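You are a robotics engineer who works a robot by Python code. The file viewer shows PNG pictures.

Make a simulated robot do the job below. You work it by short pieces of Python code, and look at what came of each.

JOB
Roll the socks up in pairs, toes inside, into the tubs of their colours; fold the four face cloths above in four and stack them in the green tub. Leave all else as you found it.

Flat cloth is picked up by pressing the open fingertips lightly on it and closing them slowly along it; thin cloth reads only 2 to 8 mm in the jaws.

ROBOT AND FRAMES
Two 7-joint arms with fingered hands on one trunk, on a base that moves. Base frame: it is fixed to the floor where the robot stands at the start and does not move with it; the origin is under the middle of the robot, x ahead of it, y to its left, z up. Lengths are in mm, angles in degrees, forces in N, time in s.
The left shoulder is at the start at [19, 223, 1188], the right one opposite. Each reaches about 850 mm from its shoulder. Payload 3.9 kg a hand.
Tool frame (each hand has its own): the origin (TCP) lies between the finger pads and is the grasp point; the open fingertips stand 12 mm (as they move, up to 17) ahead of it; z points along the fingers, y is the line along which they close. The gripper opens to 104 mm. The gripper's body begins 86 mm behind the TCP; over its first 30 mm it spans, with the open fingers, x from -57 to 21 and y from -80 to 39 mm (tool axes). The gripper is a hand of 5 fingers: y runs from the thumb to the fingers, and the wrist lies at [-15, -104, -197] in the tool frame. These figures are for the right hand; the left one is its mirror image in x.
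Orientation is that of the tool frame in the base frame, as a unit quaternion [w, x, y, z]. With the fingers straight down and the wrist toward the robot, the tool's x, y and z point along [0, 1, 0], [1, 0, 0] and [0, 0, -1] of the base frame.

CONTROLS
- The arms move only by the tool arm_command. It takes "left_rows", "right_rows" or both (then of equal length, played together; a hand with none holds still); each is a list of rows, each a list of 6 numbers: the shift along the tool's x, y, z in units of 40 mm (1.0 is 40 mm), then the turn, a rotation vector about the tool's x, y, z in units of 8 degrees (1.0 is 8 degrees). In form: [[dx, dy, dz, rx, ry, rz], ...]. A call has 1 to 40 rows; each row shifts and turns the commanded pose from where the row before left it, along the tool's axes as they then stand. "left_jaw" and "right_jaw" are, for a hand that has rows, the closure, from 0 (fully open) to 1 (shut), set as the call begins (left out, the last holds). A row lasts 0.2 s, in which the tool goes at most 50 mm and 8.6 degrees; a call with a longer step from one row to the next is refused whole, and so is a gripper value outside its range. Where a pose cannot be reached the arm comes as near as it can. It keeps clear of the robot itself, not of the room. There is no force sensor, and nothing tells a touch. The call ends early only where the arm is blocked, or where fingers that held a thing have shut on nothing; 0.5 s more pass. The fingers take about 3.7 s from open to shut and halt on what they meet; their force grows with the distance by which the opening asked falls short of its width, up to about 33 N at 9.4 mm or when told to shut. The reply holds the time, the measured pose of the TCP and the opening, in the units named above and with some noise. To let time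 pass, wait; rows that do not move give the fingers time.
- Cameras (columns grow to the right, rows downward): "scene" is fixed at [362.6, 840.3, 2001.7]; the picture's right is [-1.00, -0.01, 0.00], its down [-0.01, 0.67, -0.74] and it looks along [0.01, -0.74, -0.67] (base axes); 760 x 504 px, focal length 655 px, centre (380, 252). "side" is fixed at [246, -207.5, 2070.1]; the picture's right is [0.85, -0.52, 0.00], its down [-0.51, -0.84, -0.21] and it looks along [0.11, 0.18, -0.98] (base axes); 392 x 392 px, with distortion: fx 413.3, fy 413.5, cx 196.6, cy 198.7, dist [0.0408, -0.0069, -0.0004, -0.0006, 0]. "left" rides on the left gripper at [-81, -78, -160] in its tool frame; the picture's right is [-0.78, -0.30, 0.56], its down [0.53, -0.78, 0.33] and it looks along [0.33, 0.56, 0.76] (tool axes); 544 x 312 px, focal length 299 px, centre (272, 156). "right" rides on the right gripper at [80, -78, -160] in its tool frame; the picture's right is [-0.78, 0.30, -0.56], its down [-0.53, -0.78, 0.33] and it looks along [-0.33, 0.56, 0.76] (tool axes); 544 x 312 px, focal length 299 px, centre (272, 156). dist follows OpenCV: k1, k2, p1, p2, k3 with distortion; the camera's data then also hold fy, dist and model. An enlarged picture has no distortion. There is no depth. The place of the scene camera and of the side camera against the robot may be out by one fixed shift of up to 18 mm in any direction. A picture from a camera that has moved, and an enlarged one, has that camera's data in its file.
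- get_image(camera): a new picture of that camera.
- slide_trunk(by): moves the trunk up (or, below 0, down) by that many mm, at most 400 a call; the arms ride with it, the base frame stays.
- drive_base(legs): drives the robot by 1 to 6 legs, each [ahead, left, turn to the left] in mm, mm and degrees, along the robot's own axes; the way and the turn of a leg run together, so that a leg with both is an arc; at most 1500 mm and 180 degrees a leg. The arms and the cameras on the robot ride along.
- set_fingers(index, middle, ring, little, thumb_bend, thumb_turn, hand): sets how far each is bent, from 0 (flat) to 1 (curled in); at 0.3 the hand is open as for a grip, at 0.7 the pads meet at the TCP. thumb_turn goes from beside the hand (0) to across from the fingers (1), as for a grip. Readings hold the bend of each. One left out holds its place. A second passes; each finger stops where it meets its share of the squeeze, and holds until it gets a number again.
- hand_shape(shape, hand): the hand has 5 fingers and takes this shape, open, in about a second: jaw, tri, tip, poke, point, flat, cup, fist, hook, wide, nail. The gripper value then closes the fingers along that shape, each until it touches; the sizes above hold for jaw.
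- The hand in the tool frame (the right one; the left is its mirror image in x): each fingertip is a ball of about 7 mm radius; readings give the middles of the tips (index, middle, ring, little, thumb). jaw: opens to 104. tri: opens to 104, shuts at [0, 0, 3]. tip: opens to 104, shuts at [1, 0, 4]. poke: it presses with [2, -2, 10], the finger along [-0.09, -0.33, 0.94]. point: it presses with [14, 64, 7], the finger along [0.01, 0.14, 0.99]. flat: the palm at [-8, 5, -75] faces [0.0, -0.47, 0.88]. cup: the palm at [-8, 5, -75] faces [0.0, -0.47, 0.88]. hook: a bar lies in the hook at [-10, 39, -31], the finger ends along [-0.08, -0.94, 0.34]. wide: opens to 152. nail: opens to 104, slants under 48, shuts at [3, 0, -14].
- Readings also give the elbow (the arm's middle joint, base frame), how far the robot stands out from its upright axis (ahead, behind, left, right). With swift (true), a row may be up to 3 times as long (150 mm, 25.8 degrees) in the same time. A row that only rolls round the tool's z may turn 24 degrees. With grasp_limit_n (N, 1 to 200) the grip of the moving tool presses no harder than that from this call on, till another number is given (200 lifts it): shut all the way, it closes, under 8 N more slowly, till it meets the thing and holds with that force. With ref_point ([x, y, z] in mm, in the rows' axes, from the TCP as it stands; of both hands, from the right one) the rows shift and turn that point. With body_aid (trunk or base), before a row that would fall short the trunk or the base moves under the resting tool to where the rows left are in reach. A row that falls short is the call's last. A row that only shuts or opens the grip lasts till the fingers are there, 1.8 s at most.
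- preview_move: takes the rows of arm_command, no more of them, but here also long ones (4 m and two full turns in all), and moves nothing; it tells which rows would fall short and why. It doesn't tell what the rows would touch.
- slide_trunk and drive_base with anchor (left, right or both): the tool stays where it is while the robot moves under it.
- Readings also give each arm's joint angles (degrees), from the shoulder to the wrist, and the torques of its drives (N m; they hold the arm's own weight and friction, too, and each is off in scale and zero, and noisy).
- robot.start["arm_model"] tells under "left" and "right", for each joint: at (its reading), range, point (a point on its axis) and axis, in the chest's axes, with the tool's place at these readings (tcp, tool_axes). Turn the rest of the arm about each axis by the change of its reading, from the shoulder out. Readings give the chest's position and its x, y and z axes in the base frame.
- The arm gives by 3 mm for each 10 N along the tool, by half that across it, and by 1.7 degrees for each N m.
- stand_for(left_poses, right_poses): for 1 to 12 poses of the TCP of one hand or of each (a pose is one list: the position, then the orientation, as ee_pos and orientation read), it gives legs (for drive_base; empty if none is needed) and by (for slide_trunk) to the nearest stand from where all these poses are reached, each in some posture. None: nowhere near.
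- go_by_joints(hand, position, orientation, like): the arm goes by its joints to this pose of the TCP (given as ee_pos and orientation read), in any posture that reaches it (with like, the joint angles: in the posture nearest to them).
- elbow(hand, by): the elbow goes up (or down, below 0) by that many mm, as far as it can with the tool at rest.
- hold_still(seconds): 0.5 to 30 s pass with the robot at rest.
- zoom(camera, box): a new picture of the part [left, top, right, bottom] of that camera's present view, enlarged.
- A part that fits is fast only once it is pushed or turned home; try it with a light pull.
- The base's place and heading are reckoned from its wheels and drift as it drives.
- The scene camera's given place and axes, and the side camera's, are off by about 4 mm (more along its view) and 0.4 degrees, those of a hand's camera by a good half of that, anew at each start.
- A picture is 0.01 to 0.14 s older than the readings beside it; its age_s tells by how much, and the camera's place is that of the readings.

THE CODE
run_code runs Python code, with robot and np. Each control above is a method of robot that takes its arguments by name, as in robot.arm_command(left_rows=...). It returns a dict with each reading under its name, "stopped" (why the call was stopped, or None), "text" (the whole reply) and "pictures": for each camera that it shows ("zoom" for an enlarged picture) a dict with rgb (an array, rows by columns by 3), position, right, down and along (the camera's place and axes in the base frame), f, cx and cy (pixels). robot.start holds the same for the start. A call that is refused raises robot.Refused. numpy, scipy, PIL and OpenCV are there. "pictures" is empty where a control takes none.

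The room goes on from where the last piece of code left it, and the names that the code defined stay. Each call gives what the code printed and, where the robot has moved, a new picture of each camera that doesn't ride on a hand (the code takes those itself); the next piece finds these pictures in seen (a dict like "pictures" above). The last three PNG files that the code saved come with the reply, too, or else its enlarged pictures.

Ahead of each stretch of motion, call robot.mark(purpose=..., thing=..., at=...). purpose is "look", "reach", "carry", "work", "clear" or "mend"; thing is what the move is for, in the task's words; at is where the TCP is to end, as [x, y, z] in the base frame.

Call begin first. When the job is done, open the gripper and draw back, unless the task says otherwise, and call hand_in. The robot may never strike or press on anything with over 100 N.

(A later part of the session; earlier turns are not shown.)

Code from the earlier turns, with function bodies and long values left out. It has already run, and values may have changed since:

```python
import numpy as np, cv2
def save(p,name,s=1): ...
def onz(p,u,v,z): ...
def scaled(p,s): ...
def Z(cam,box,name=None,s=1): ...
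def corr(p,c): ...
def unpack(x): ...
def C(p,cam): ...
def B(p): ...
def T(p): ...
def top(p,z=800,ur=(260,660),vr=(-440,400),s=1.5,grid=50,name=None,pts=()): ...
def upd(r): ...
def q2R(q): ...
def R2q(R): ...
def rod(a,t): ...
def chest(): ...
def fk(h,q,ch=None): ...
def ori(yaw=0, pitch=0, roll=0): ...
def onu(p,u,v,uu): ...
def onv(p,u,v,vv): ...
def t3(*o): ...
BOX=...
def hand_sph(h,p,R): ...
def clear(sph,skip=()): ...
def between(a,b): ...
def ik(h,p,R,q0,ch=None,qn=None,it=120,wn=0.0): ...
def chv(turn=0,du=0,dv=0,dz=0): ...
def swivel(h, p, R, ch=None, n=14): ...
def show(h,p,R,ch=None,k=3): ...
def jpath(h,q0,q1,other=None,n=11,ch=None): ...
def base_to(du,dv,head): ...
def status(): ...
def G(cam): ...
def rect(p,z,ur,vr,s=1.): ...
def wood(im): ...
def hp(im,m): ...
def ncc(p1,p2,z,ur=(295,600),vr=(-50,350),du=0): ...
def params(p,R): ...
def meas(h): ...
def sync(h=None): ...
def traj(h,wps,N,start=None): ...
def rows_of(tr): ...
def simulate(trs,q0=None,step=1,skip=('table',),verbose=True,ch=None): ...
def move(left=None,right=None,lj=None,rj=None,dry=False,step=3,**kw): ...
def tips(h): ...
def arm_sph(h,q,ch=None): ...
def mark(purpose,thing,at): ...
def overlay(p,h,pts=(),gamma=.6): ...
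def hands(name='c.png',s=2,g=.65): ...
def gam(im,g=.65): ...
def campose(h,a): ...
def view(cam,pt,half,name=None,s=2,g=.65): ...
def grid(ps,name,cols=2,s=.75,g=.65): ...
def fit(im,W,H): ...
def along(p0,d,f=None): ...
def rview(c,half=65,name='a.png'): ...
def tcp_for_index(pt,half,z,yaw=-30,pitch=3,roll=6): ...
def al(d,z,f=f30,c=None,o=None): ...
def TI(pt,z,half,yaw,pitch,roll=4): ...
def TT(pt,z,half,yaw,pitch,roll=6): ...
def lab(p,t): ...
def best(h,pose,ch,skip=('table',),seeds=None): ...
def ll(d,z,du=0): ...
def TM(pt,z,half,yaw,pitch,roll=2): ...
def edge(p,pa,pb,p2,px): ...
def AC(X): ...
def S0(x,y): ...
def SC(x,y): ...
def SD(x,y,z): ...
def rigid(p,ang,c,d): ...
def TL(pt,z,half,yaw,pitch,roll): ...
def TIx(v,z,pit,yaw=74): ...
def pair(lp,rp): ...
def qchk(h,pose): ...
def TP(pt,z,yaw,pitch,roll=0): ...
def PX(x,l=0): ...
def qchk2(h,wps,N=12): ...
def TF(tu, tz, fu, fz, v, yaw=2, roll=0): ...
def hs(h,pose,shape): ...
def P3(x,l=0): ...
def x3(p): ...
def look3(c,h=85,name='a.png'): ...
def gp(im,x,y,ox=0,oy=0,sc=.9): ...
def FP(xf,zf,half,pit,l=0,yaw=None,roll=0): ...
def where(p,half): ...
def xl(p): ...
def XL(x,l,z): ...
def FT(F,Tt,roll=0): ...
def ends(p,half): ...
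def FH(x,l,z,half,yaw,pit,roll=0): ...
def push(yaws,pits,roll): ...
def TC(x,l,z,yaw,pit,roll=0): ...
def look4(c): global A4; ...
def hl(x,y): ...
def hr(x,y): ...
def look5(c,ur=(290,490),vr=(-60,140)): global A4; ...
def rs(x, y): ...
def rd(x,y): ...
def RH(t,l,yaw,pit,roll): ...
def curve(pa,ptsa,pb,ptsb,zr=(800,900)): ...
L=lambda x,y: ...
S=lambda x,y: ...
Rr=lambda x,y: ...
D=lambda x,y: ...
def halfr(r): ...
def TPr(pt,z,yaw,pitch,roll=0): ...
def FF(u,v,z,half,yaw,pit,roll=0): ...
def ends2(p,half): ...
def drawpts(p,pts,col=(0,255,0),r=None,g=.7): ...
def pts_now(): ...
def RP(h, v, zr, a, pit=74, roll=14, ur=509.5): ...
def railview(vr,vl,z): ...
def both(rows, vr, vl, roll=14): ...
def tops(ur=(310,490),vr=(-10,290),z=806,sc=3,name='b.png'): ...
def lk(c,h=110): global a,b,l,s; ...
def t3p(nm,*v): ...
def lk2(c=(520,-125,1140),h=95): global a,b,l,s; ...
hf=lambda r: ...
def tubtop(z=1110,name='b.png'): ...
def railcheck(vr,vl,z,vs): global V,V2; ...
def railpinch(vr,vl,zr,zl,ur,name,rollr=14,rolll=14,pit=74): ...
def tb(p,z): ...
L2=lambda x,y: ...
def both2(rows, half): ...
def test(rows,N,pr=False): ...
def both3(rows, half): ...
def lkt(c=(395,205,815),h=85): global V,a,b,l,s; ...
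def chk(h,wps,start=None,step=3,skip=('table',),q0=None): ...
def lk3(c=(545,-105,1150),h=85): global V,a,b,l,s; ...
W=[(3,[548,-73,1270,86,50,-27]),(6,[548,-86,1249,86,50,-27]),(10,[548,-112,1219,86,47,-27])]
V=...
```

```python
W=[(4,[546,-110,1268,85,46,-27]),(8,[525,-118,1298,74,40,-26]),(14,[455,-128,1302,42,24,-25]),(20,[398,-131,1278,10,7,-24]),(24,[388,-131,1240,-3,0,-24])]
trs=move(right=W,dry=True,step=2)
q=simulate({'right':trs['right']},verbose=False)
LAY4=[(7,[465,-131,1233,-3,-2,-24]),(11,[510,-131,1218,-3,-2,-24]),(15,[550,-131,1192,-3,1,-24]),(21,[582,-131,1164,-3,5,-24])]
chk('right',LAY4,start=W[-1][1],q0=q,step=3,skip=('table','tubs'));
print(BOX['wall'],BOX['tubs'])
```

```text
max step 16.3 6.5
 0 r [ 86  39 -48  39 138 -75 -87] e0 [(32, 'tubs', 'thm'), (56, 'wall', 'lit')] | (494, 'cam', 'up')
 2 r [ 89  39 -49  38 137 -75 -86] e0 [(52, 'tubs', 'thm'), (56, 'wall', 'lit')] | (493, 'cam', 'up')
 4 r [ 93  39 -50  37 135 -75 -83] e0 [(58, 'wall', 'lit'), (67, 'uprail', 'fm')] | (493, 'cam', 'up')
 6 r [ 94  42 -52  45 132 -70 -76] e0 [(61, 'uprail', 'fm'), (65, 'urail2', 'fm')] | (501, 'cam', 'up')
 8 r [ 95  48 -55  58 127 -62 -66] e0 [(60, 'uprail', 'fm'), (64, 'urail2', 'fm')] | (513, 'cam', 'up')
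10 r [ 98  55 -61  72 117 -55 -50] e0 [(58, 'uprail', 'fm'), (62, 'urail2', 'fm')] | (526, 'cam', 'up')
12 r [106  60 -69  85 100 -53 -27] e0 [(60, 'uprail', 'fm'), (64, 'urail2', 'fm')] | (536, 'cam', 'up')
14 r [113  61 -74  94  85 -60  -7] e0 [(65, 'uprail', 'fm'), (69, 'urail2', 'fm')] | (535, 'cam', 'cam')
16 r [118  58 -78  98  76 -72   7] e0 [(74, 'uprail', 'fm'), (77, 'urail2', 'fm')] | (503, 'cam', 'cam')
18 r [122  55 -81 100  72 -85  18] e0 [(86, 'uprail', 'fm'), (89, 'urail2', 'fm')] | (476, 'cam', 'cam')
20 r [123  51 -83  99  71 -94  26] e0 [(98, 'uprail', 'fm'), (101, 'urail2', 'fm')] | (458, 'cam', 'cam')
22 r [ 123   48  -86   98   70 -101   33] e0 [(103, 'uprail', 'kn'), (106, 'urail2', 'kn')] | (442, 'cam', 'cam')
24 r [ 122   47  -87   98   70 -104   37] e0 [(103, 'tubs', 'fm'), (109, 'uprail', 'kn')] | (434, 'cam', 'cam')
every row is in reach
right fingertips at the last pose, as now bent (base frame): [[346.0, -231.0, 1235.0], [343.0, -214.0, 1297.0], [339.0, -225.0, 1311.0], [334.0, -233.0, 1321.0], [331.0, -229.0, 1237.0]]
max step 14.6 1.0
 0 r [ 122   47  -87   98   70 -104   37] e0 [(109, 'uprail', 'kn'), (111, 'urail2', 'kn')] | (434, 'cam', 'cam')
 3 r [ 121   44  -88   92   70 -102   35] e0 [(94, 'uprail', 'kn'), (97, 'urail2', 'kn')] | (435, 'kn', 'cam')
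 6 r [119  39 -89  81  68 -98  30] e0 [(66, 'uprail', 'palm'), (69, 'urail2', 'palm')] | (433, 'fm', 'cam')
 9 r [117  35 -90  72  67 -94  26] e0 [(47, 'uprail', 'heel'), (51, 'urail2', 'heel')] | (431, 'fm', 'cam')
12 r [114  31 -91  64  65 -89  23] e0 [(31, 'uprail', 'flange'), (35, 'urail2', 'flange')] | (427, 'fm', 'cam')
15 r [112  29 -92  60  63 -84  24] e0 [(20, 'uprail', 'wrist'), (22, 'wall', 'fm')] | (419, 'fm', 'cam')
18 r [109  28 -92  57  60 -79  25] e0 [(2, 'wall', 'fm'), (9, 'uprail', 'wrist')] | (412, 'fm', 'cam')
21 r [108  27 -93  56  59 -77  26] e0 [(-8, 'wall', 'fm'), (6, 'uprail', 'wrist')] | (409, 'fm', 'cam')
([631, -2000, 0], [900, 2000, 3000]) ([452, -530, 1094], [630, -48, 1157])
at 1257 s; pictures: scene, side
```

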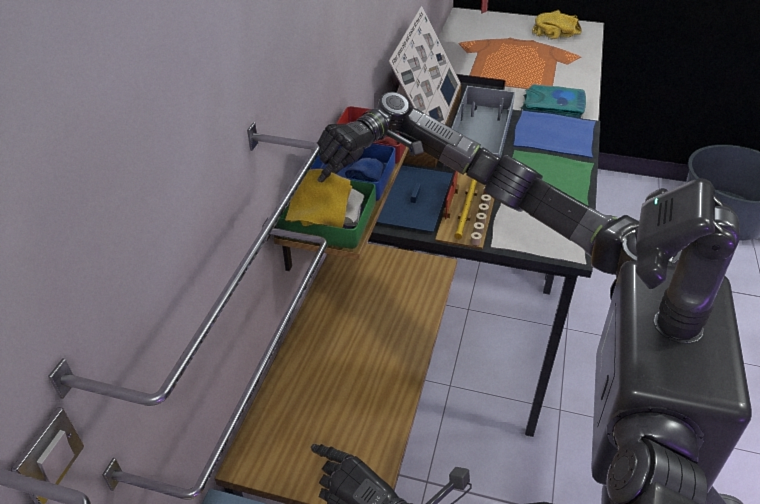

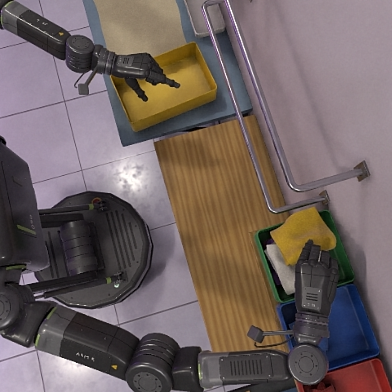

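```python
W=[(4,[546,-110,1268,85,46,-27]),(8,[525,-118,1298,74,40,-26]),(14,[455,-128,1302,42,24,-25]),(20,[398,-131,1278,11,9,-24]),(24,[388,-132,1240,-2,3,-24])]
trs={'right':traj('right',W,24)}
q=simulate(trs,verbose=False)
LAY4=[(7,[465,-132,1233,-2,1,-23]),(11,[510,-132,1218,-2,0,-19]),(15,[550,-132,1192,-2,2,-13]),(21,[584,-132,1164,-2,5,-8])]
chk('right',LAY4,start=W[-1][1],q0=q,step=3,skip=('table','tubs','wall'));
mark('mend','yellow face cloth',W[-1][1])
r=move(right=W)
V=[view('scene',(400,-131,1185),95,s=1),view('side',(420,-131,1180),110,s=1),view('left',(400,-131,1185),110,s=1),view('right',(400,-131,1170),80,s=1)]
grid(V,'a.png',cols=2,s=.9,g=.7);a,s,l,b=V
```

```text
max step 14.6 1.7
 0 r [ 122   49  -87  101   69 -102   38] e0 [(111, 'uprail', 'kn'), (114, 'urail2', 'kn')] | (431, 'cam', 'cam')
 3 r [ 120   46  -87   96   68 -100   36] e0 [(97, 'uprail', 'kn'), (99, 'urail2', 'kn')] | (434, 'kn', 'cam')
 6 r [118  41 -88  85  67 -96  32] e0 [(72, 'uprail', 'palm'), (75, 'urail2', 'palm')] | (435, 'fm', 'cam')
 9 r [116  37 -89  75  67 -92  28] e0 [(55, 'uprail', 'palm'), (59, 'urail2', 'palm')] | (439, 'fm', 'cam')
12 r [114  34 -88  66  68 -87  25] e0 [(41, 'uprail', 'cam'), (41, 'urail2', 'cam')] | (447, 'fm', 'cam')
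15 r [110  33 -87  60  68 -80  24] e0 [(19, 'uprail', 'cam'), (20, 'urail2', 'cam')] | (454, 'fm', 'cam')
18 r [107  32 -86  56  68 -75  24] e0 [(15, 'uprail', 'cam'), (15, 'urail2', 'cam')] | (458, 'fm', 'cam')
21 r [106  32 -85  54  69 -72  24] e0 [(19, 'uprail', 'cam'), (19, 'urail2', 'cam')] | (459, 'fm', 'cam')
right at [ 389.4 -133.6 1240.9   -2.1    2.9  -24. ] off [ 1.4 -1.6  0.9 -0.1 -0.1 -0. ] gap 0.0 elb [ 107. -290. 1313.]
at 1264 s; pictures: scene, side, a.png
```

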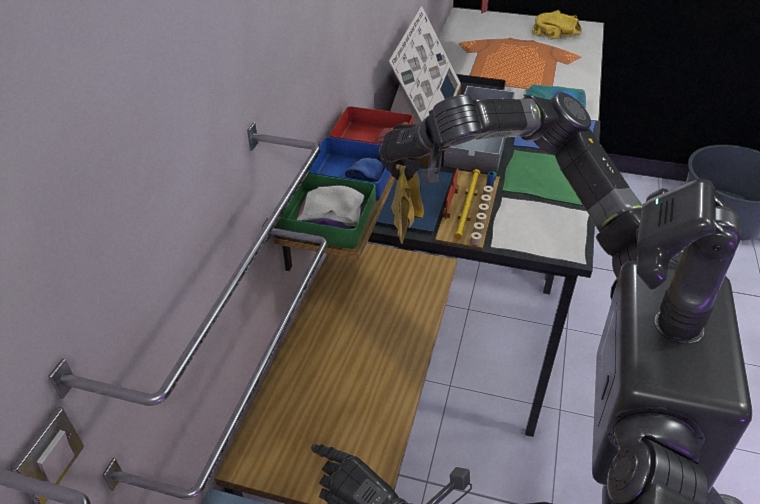

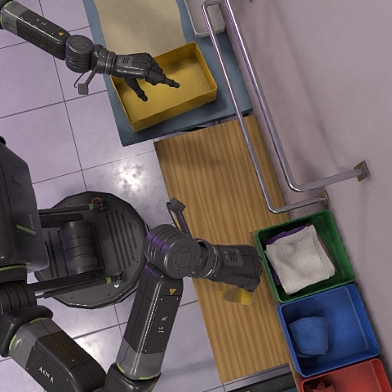

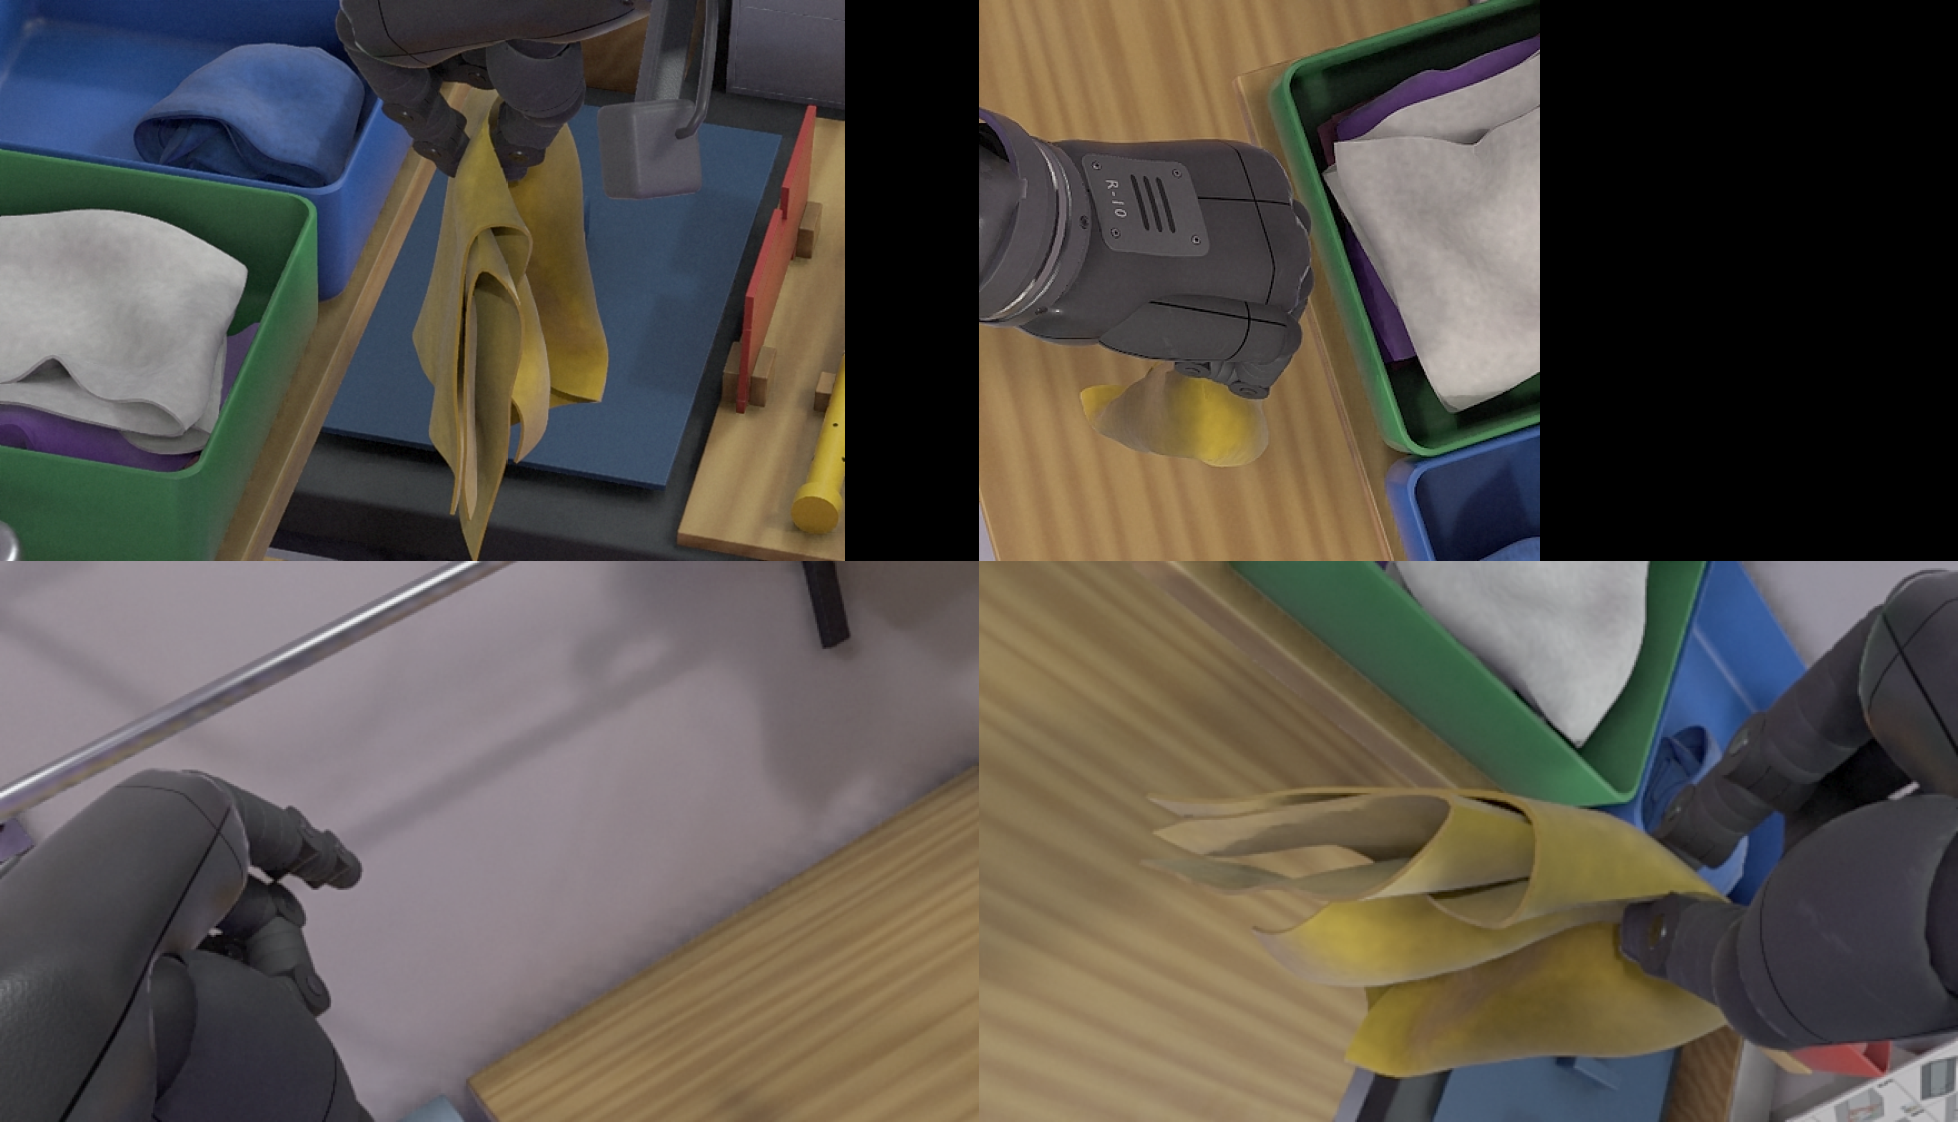

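```python
t3p('idx outer hem corner',S(453,513),Rr(1146,795))
t3p('idx inner hem corner',S(468,518),Rr(1153,833))
t3p('inner thumb corner',S(474,560),Rr(1141,863))
t3p('outer thumb corner',S(518,462),Rr(1253,928))
t3p('thumb F1 corner',S(603,401),Rr(1347,1058),D(1082,395))
t3p('crest hem',S(487,273),Rr(1440,798))
t3p('crest F1',S(485,92),D(1232,464))
def minclr(p):
    qq,e=ik('right',B(p[:3]),ori(*p[3:]),[110,33,-87,60,68,-80,24],None,it=60)
    return clear(arm_sph('right',qq,None),('table','tubs','wall'))[:1]
for pitch in (2,8,14):
    for roll in (-22,-18,-14,-10):
        print(pitch,roll,[minclr([u_,-133,z_,-2,pitch,roll]) for u_,z_ in ((530,1205),(555,1187),(584,1164))])
print(BOX['uprail'],BOX['urail2'])
```

```text
idx outer hem corner [ 372.  -59. 1148.] [0.9, 0.9]
idx inner hem corner [ 369.  -68. 1139.] [0.5, 0.5]
inner thumb corner [ 369.  -81. 1109.] [0.2, 0.2]
outer thumb corner [ 361. -103. 1137.] [0.9, 0.9]
thumb F1 corner [ 343. -153. 1128.] [1.6, 1.4, 0.3]
crest hem [ 362.  -60. 1250.] [1.1, 1.1]
crest F1 [ 389. -189. 1226.] [5.3, 5.3]
2 -22 [[(38, 'uprail', 'flange')], [(26, 'uprail', 'wrist')], [(8, 'uprail', 'wrist')]]
2 -18 [[(38, 'uprail', 'cam')], [(24, 'urail2', 'cam')], [(20, 'uprail', 'wrist')]]
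2 -14 [[(36, 'uprail', 'cam')], [(18, 'uprail', 'cam')], [(23, 'urail2', 'cam')]]
2 -10 [[(36, 'uprail', 'cam')], [(15, 'uprail', 'cam')], [(15, 'urail2', 'cam')]]
8 -22 [[(48, 'uprail', 'flange')], [(39, 'uprail', 'flange')], [(21, 'uprail', 'wrist')]]
8 -18 [[(53, 'uprail', 'cam')], [(41, 'uprail', 'cam')], [(30, 'uprail', 'wrist')]]
8 -14 [[(52, 'uprail', 'cam')], [(36, 'uprail', 'cam')], [(37, 'urail2', 'cam')]]
8 -10 [[(52, 'uprail', 'cam')], [(33, 'uprail', 'cam')], [(30, 'uprail', 'cam')]]
14 -22 [[(56, 'uprail', 'heel')], [(49, 'uprail', 'flange')], [(37, 'uprail', 'wrist')]]
14 -18 [[(62, 'uprail', 'heel')], [(56, 'uprail', 'flange')], [(45, 'uprail', 'wrist')]]
14 -14 [[(68, 'uprail', 'cam')], [(54, 'uprail', 'cam')], [(53, 'urail2', 'cam')]]
14 -10 [[(68, 'uprail', 'cam')], [(51, 'uprail', 'cam')], [(47, 'urail2', 'cam')]]
([500, -24, 1354], [637, -4, 1372]) ([501, -20, 1353], [516, 540, 1367])
at 1264 s; pictures: none, as the robot has not moved
```

```python
W=[(3,[410,-132,1230,-4,4,-24]),(8,[465,-132,1226,-5,5,-23]),(12,[508,-132,1214,-5,7,-21]),(15,[532,-132,1202,-5,8,-19])]
trs=move(right=W,dry=True,step=5)
mark('carry','yellow face cloth',[584,-132,1165])
r=move(right=W)
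V=[view('scene',(510,-125,1165),90,s=1),view('side',(520,-125,1160),105,s=1),view('scene',(490,-100,1160),55,s=1),view('right',(500,-125,1160),80,s=1)]
grid(V,'a.png',cols=2,s=.9,g=.7);a,s,l,b=V
```

```text
max step 11.8 1.0
 0 r [ 124   49  -90  101   70 -100   39] e0 [(105, 'tubs', 'fm'), (111, 'uprail', 'kn')] | (431, 'cam', 'cam')
 5 r [121  45 -92  93  66 -96  39] e0 [(91, 'uprail', 'kn'), (93, 'tubs', 'fm')] | (423, 'fm', 'cam')
10 r [117  39 -92  81  63 -89  36] e0 [(60, 'uprail', 'palm'), (63, 'urail2', 'palm')] | (424, 'fm', 'cam')
15 r [114  36 -92  73  62 -82  35] e0 [(43, 'wall', 'fm'), (46, 'urail2', 'cam')] | (426, 'fm', 'cam')
every row is in reach
right fingertips at the last pose, as now bent (base frame): [[485.0, -271.0, 1198.0], [473.0, -255.0, 1259.0], [466.0, -267.0, 1272.0], [459.0, -275.0, 1281.0], [470.0, -268.0, 1198.0]]
right at [ 533.6 -134.2 1202.9   -5.2    7.9  -19.2] off [ 1.6 -2.2  0.9 -0.2 -0.1 -0.2] gap 0.0 elb [ 167. -235. 1291.]
at 1270 s; pictures: scene, side, a.png
```

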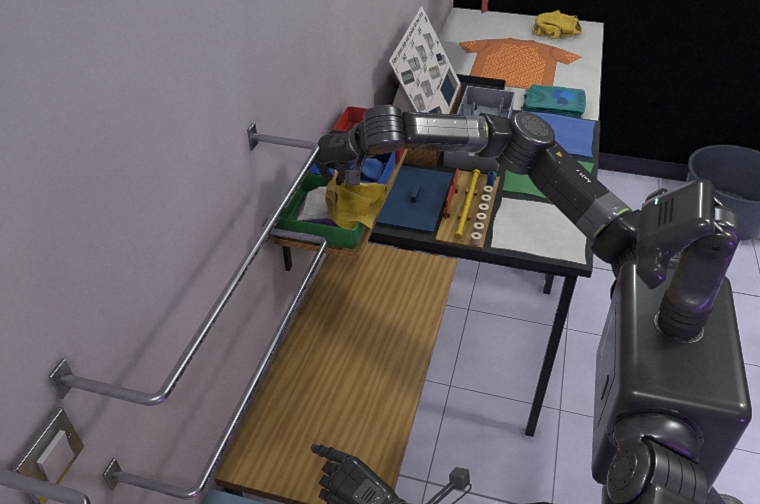

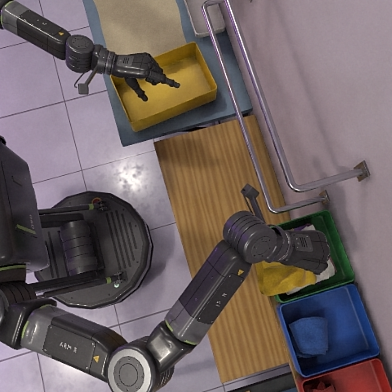

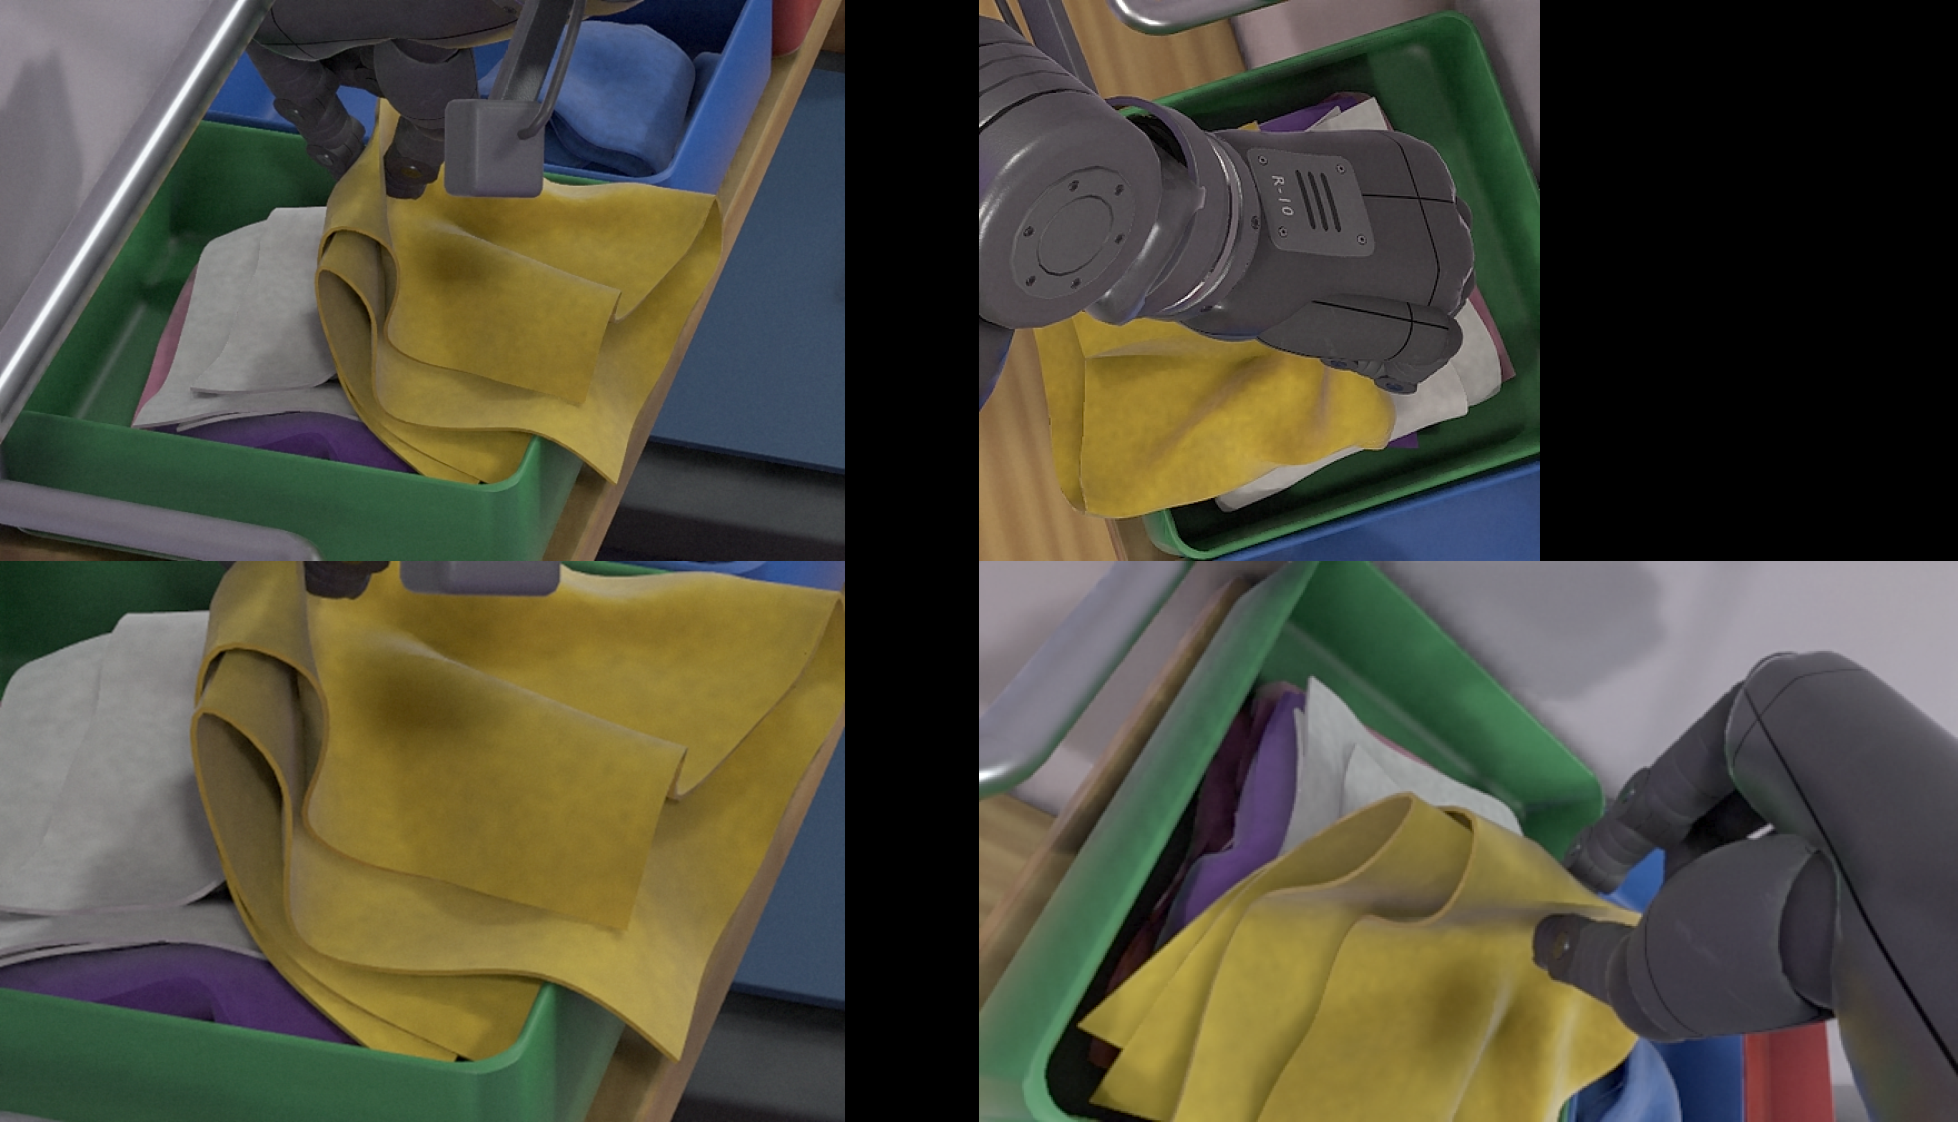

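```python
W=[(4,[562,-132,1188,-5,8,-18]),(9,[587,-132,1169,-5,9,-17])]
trs=move(right=W,dry=True,step=3)
r=move(right=W)
V=[view('scene',(540,-125,1150),90,s=1),view('side',(545,-125,1150),105,s=1),view('scene',(510,-110,1150),55,s=1),view('right',(520,-125,1150),85,s=1)]
grid(V,'a.png',cols=2,s=.9,g=.7);a,s,l,b=V
```

```text
max step 10.9 0.4
 0 r [113  37 -92  73  61 -82  35] e0 [(43, 'wall', 'fm'), (46, 'urail2', 'cam')] | (426, 'fm', 'cam')
 3 r [111  34 -92  67  61 -79  33] e0 [(22, 'wall', 'fm'), (33, 'urail2', 'cam')] | (427, 'fm', 'cam')
 6 r [109  31 -92  61  61 -75  32] e0 [(1, 'wall', 'fm'), (29, 'uprail', 'wrist')] | (427, 'fm', 'cam')
 9 r [108  30 -92  59  60 -73  31] e0 [(-11, 'wall', 'fm'), (24, 'uprail', 'wrist')] | (426, 'fm', 'cam')
every row is in reach
right fingertips at the last pose, as now bent (base frame): [[538.0, -285.0, 1165.0], [525.0, -272.0, 1227.0], [517.0, -284.0, 1239.0], [510.0, -292.0, 1247.0], [523.0, -282.0, 1165.0]]
right at [ 588.7 -133.6 1169.9   -4.9    8.9  -17.4] off [ 1.7 -1.6  0.9  0.1 -0.1 -0.4] gap 0.0 elb [ 192. -203. 1271.]
at 1275 s; pictures: scene, side, a.png
```

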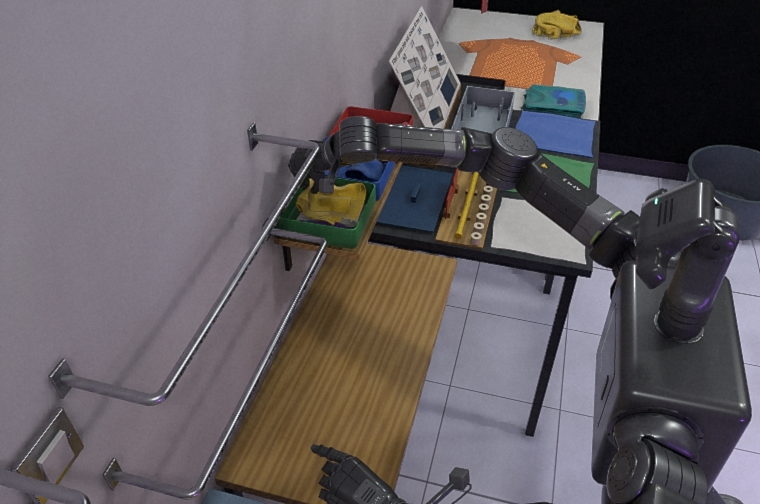

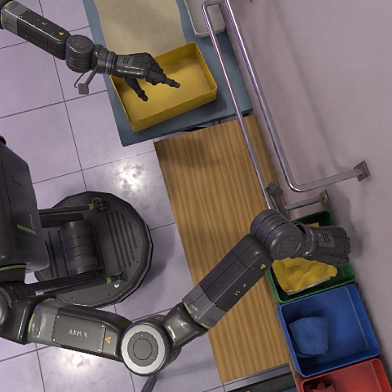

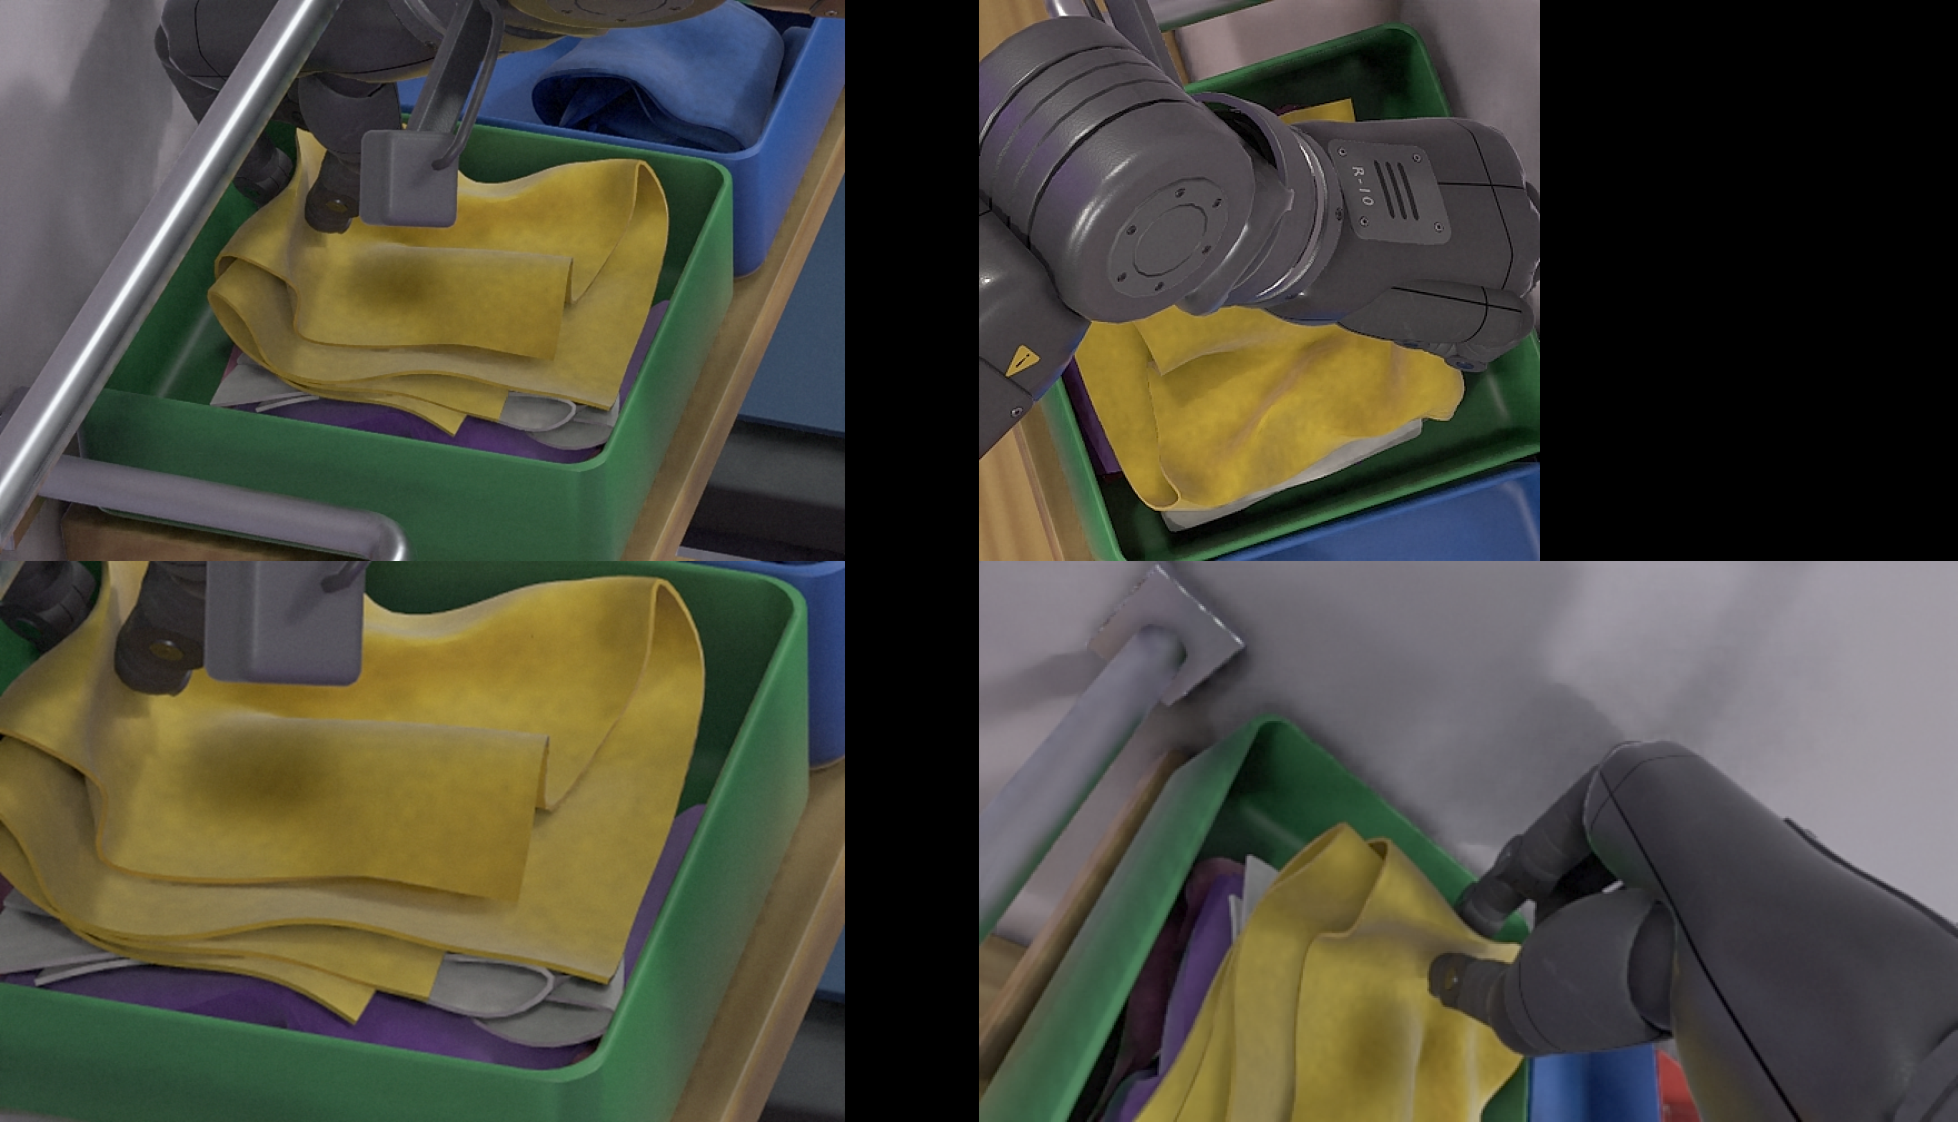

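```python
V=[view('scene',(530,-120,1150),62,s=1),view('side',(540,-150,1150),75,s=1),view('right',(500,-100,1145),50,s=1),view('right',(540,-100,1150),90,s=1)]
grid(V,'a.png',cols=2,s=.9,g=.7);a,s,l,b=V
p=G('right');save(cv2.resize(gam(C(p,'right')['rgb'],.6),None,fx=3,fy=3,interpolation=cv2.INTER_CUBIC),'c.png')
```

```text
at 1278 s; pictures: a.png, c.png
```

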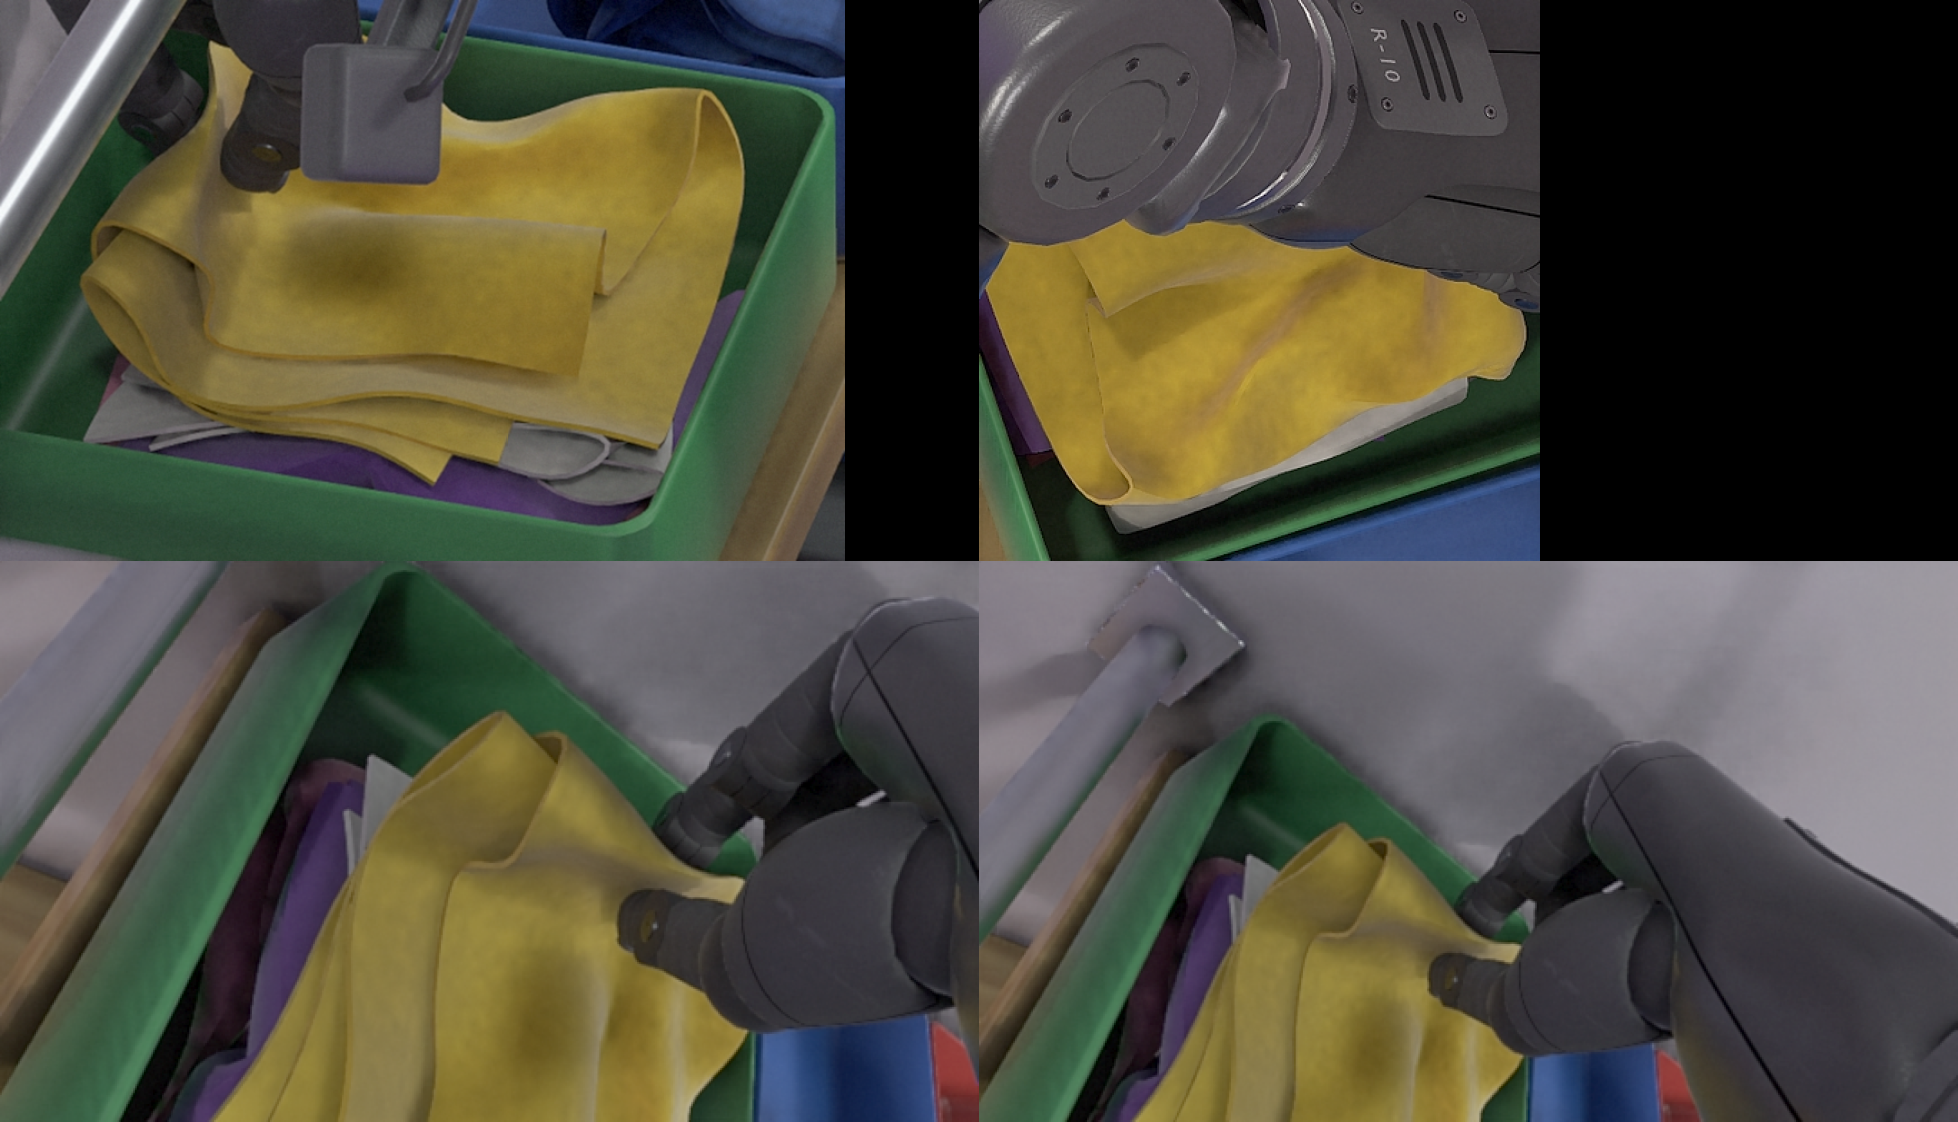

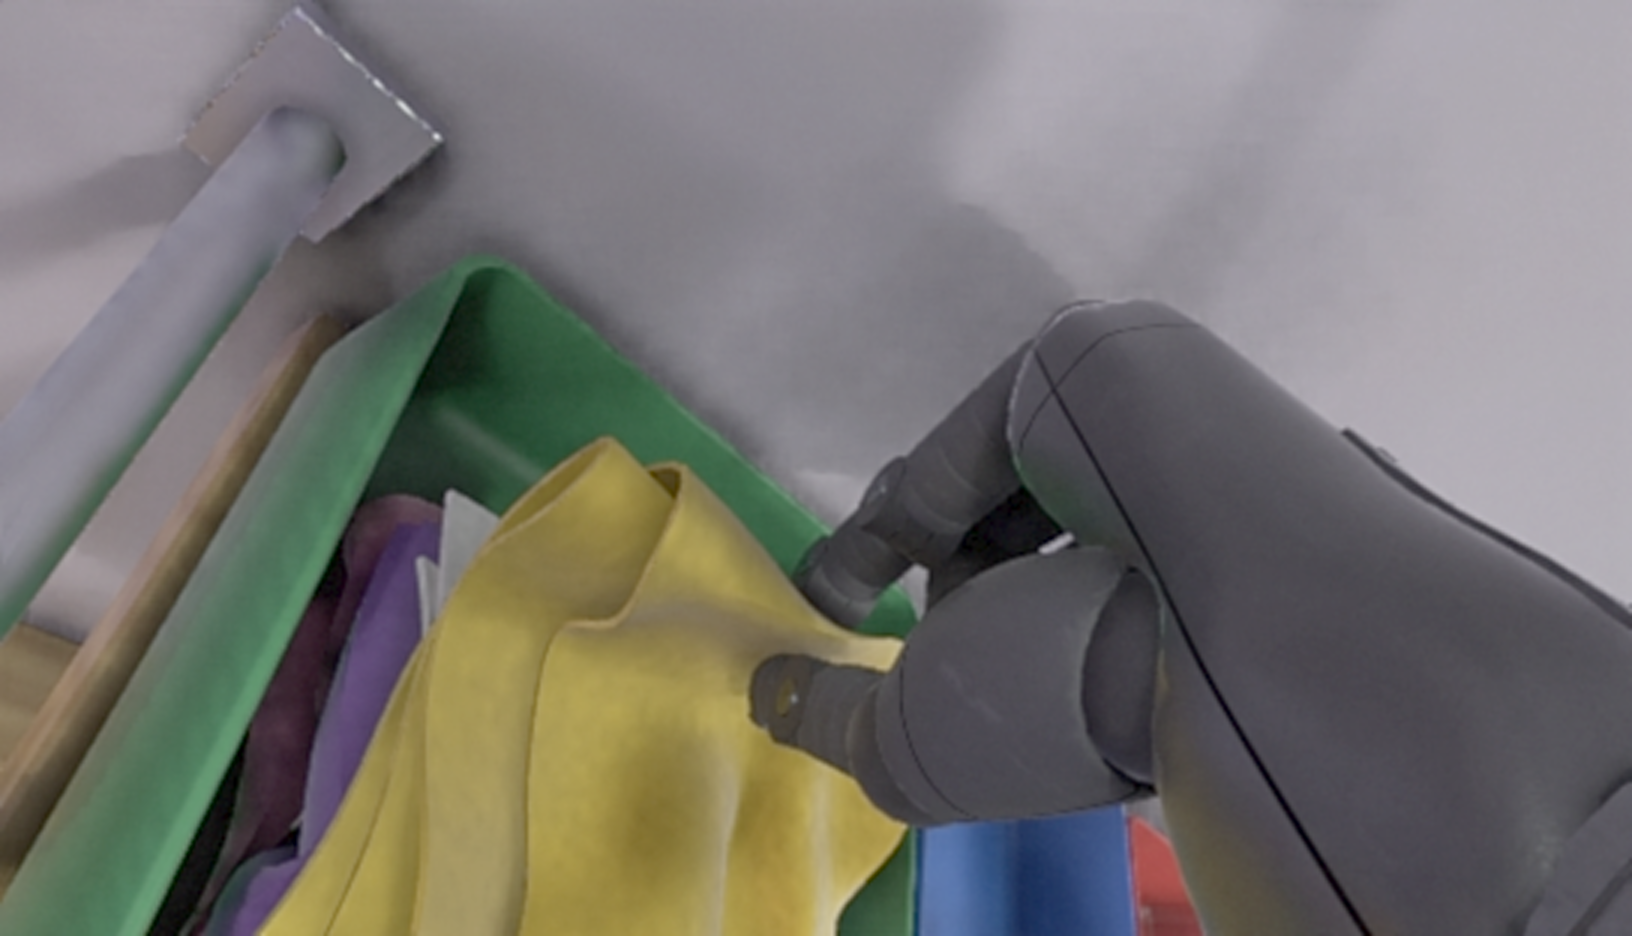

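```python
for nm,o,zs in (('bottom corner',S(434,484),(1136,1142)),('2nd corner',S(499,463),(1140,1146)),('inner top corner',S(657,447),(1143,1149)),('outer top corner',S(578,377),(1150,1156))):
    print(nm,[np.round(T(onz(*o,zz))) for zz in zs])
t3p('pleat top',S(605,230),D(1108,315))
t3p('F1 top corner',S(705,92),D(1128,495))
t3p('crest inner hem',S(84,283),L(500,712))
t3p('crest outer hem',S(100,230),L(560,734))
print(np.round(tips('right')[[0,4]],1))
```

```text
bottom corner [array([ 513.,  -71., 1136.]), array([ 511.,  -64., 1142.])]
2nd corner [array([ 500.,  -77., 1140.]), array([ 498.,  -70., 1146.])]
inner top corner [array([ 467.,  -88., 1143.]), array([ 465.,  -81., 1149.])]
outer top corner [array([ 488.,  -98., 1150.]), array([ 486.,  -91., 1156.])]
pleat top [ 497. -146. 1153.] [0.2, 0.2]
F1 top corner [ 486. -191. 1162.] [1.0, 1.0]
crest inner hem [ 588.  -65. 1181.] [0.5, 0.5]
crest outer hem [ 588.  -76. 1188.] [0.4, 0.4]
[[ 594.4 -132.8 1164.8]
 [ 579.1 -134.2 1164.5]]
at 1278 s; pictures: none, as the robot has not moved
```

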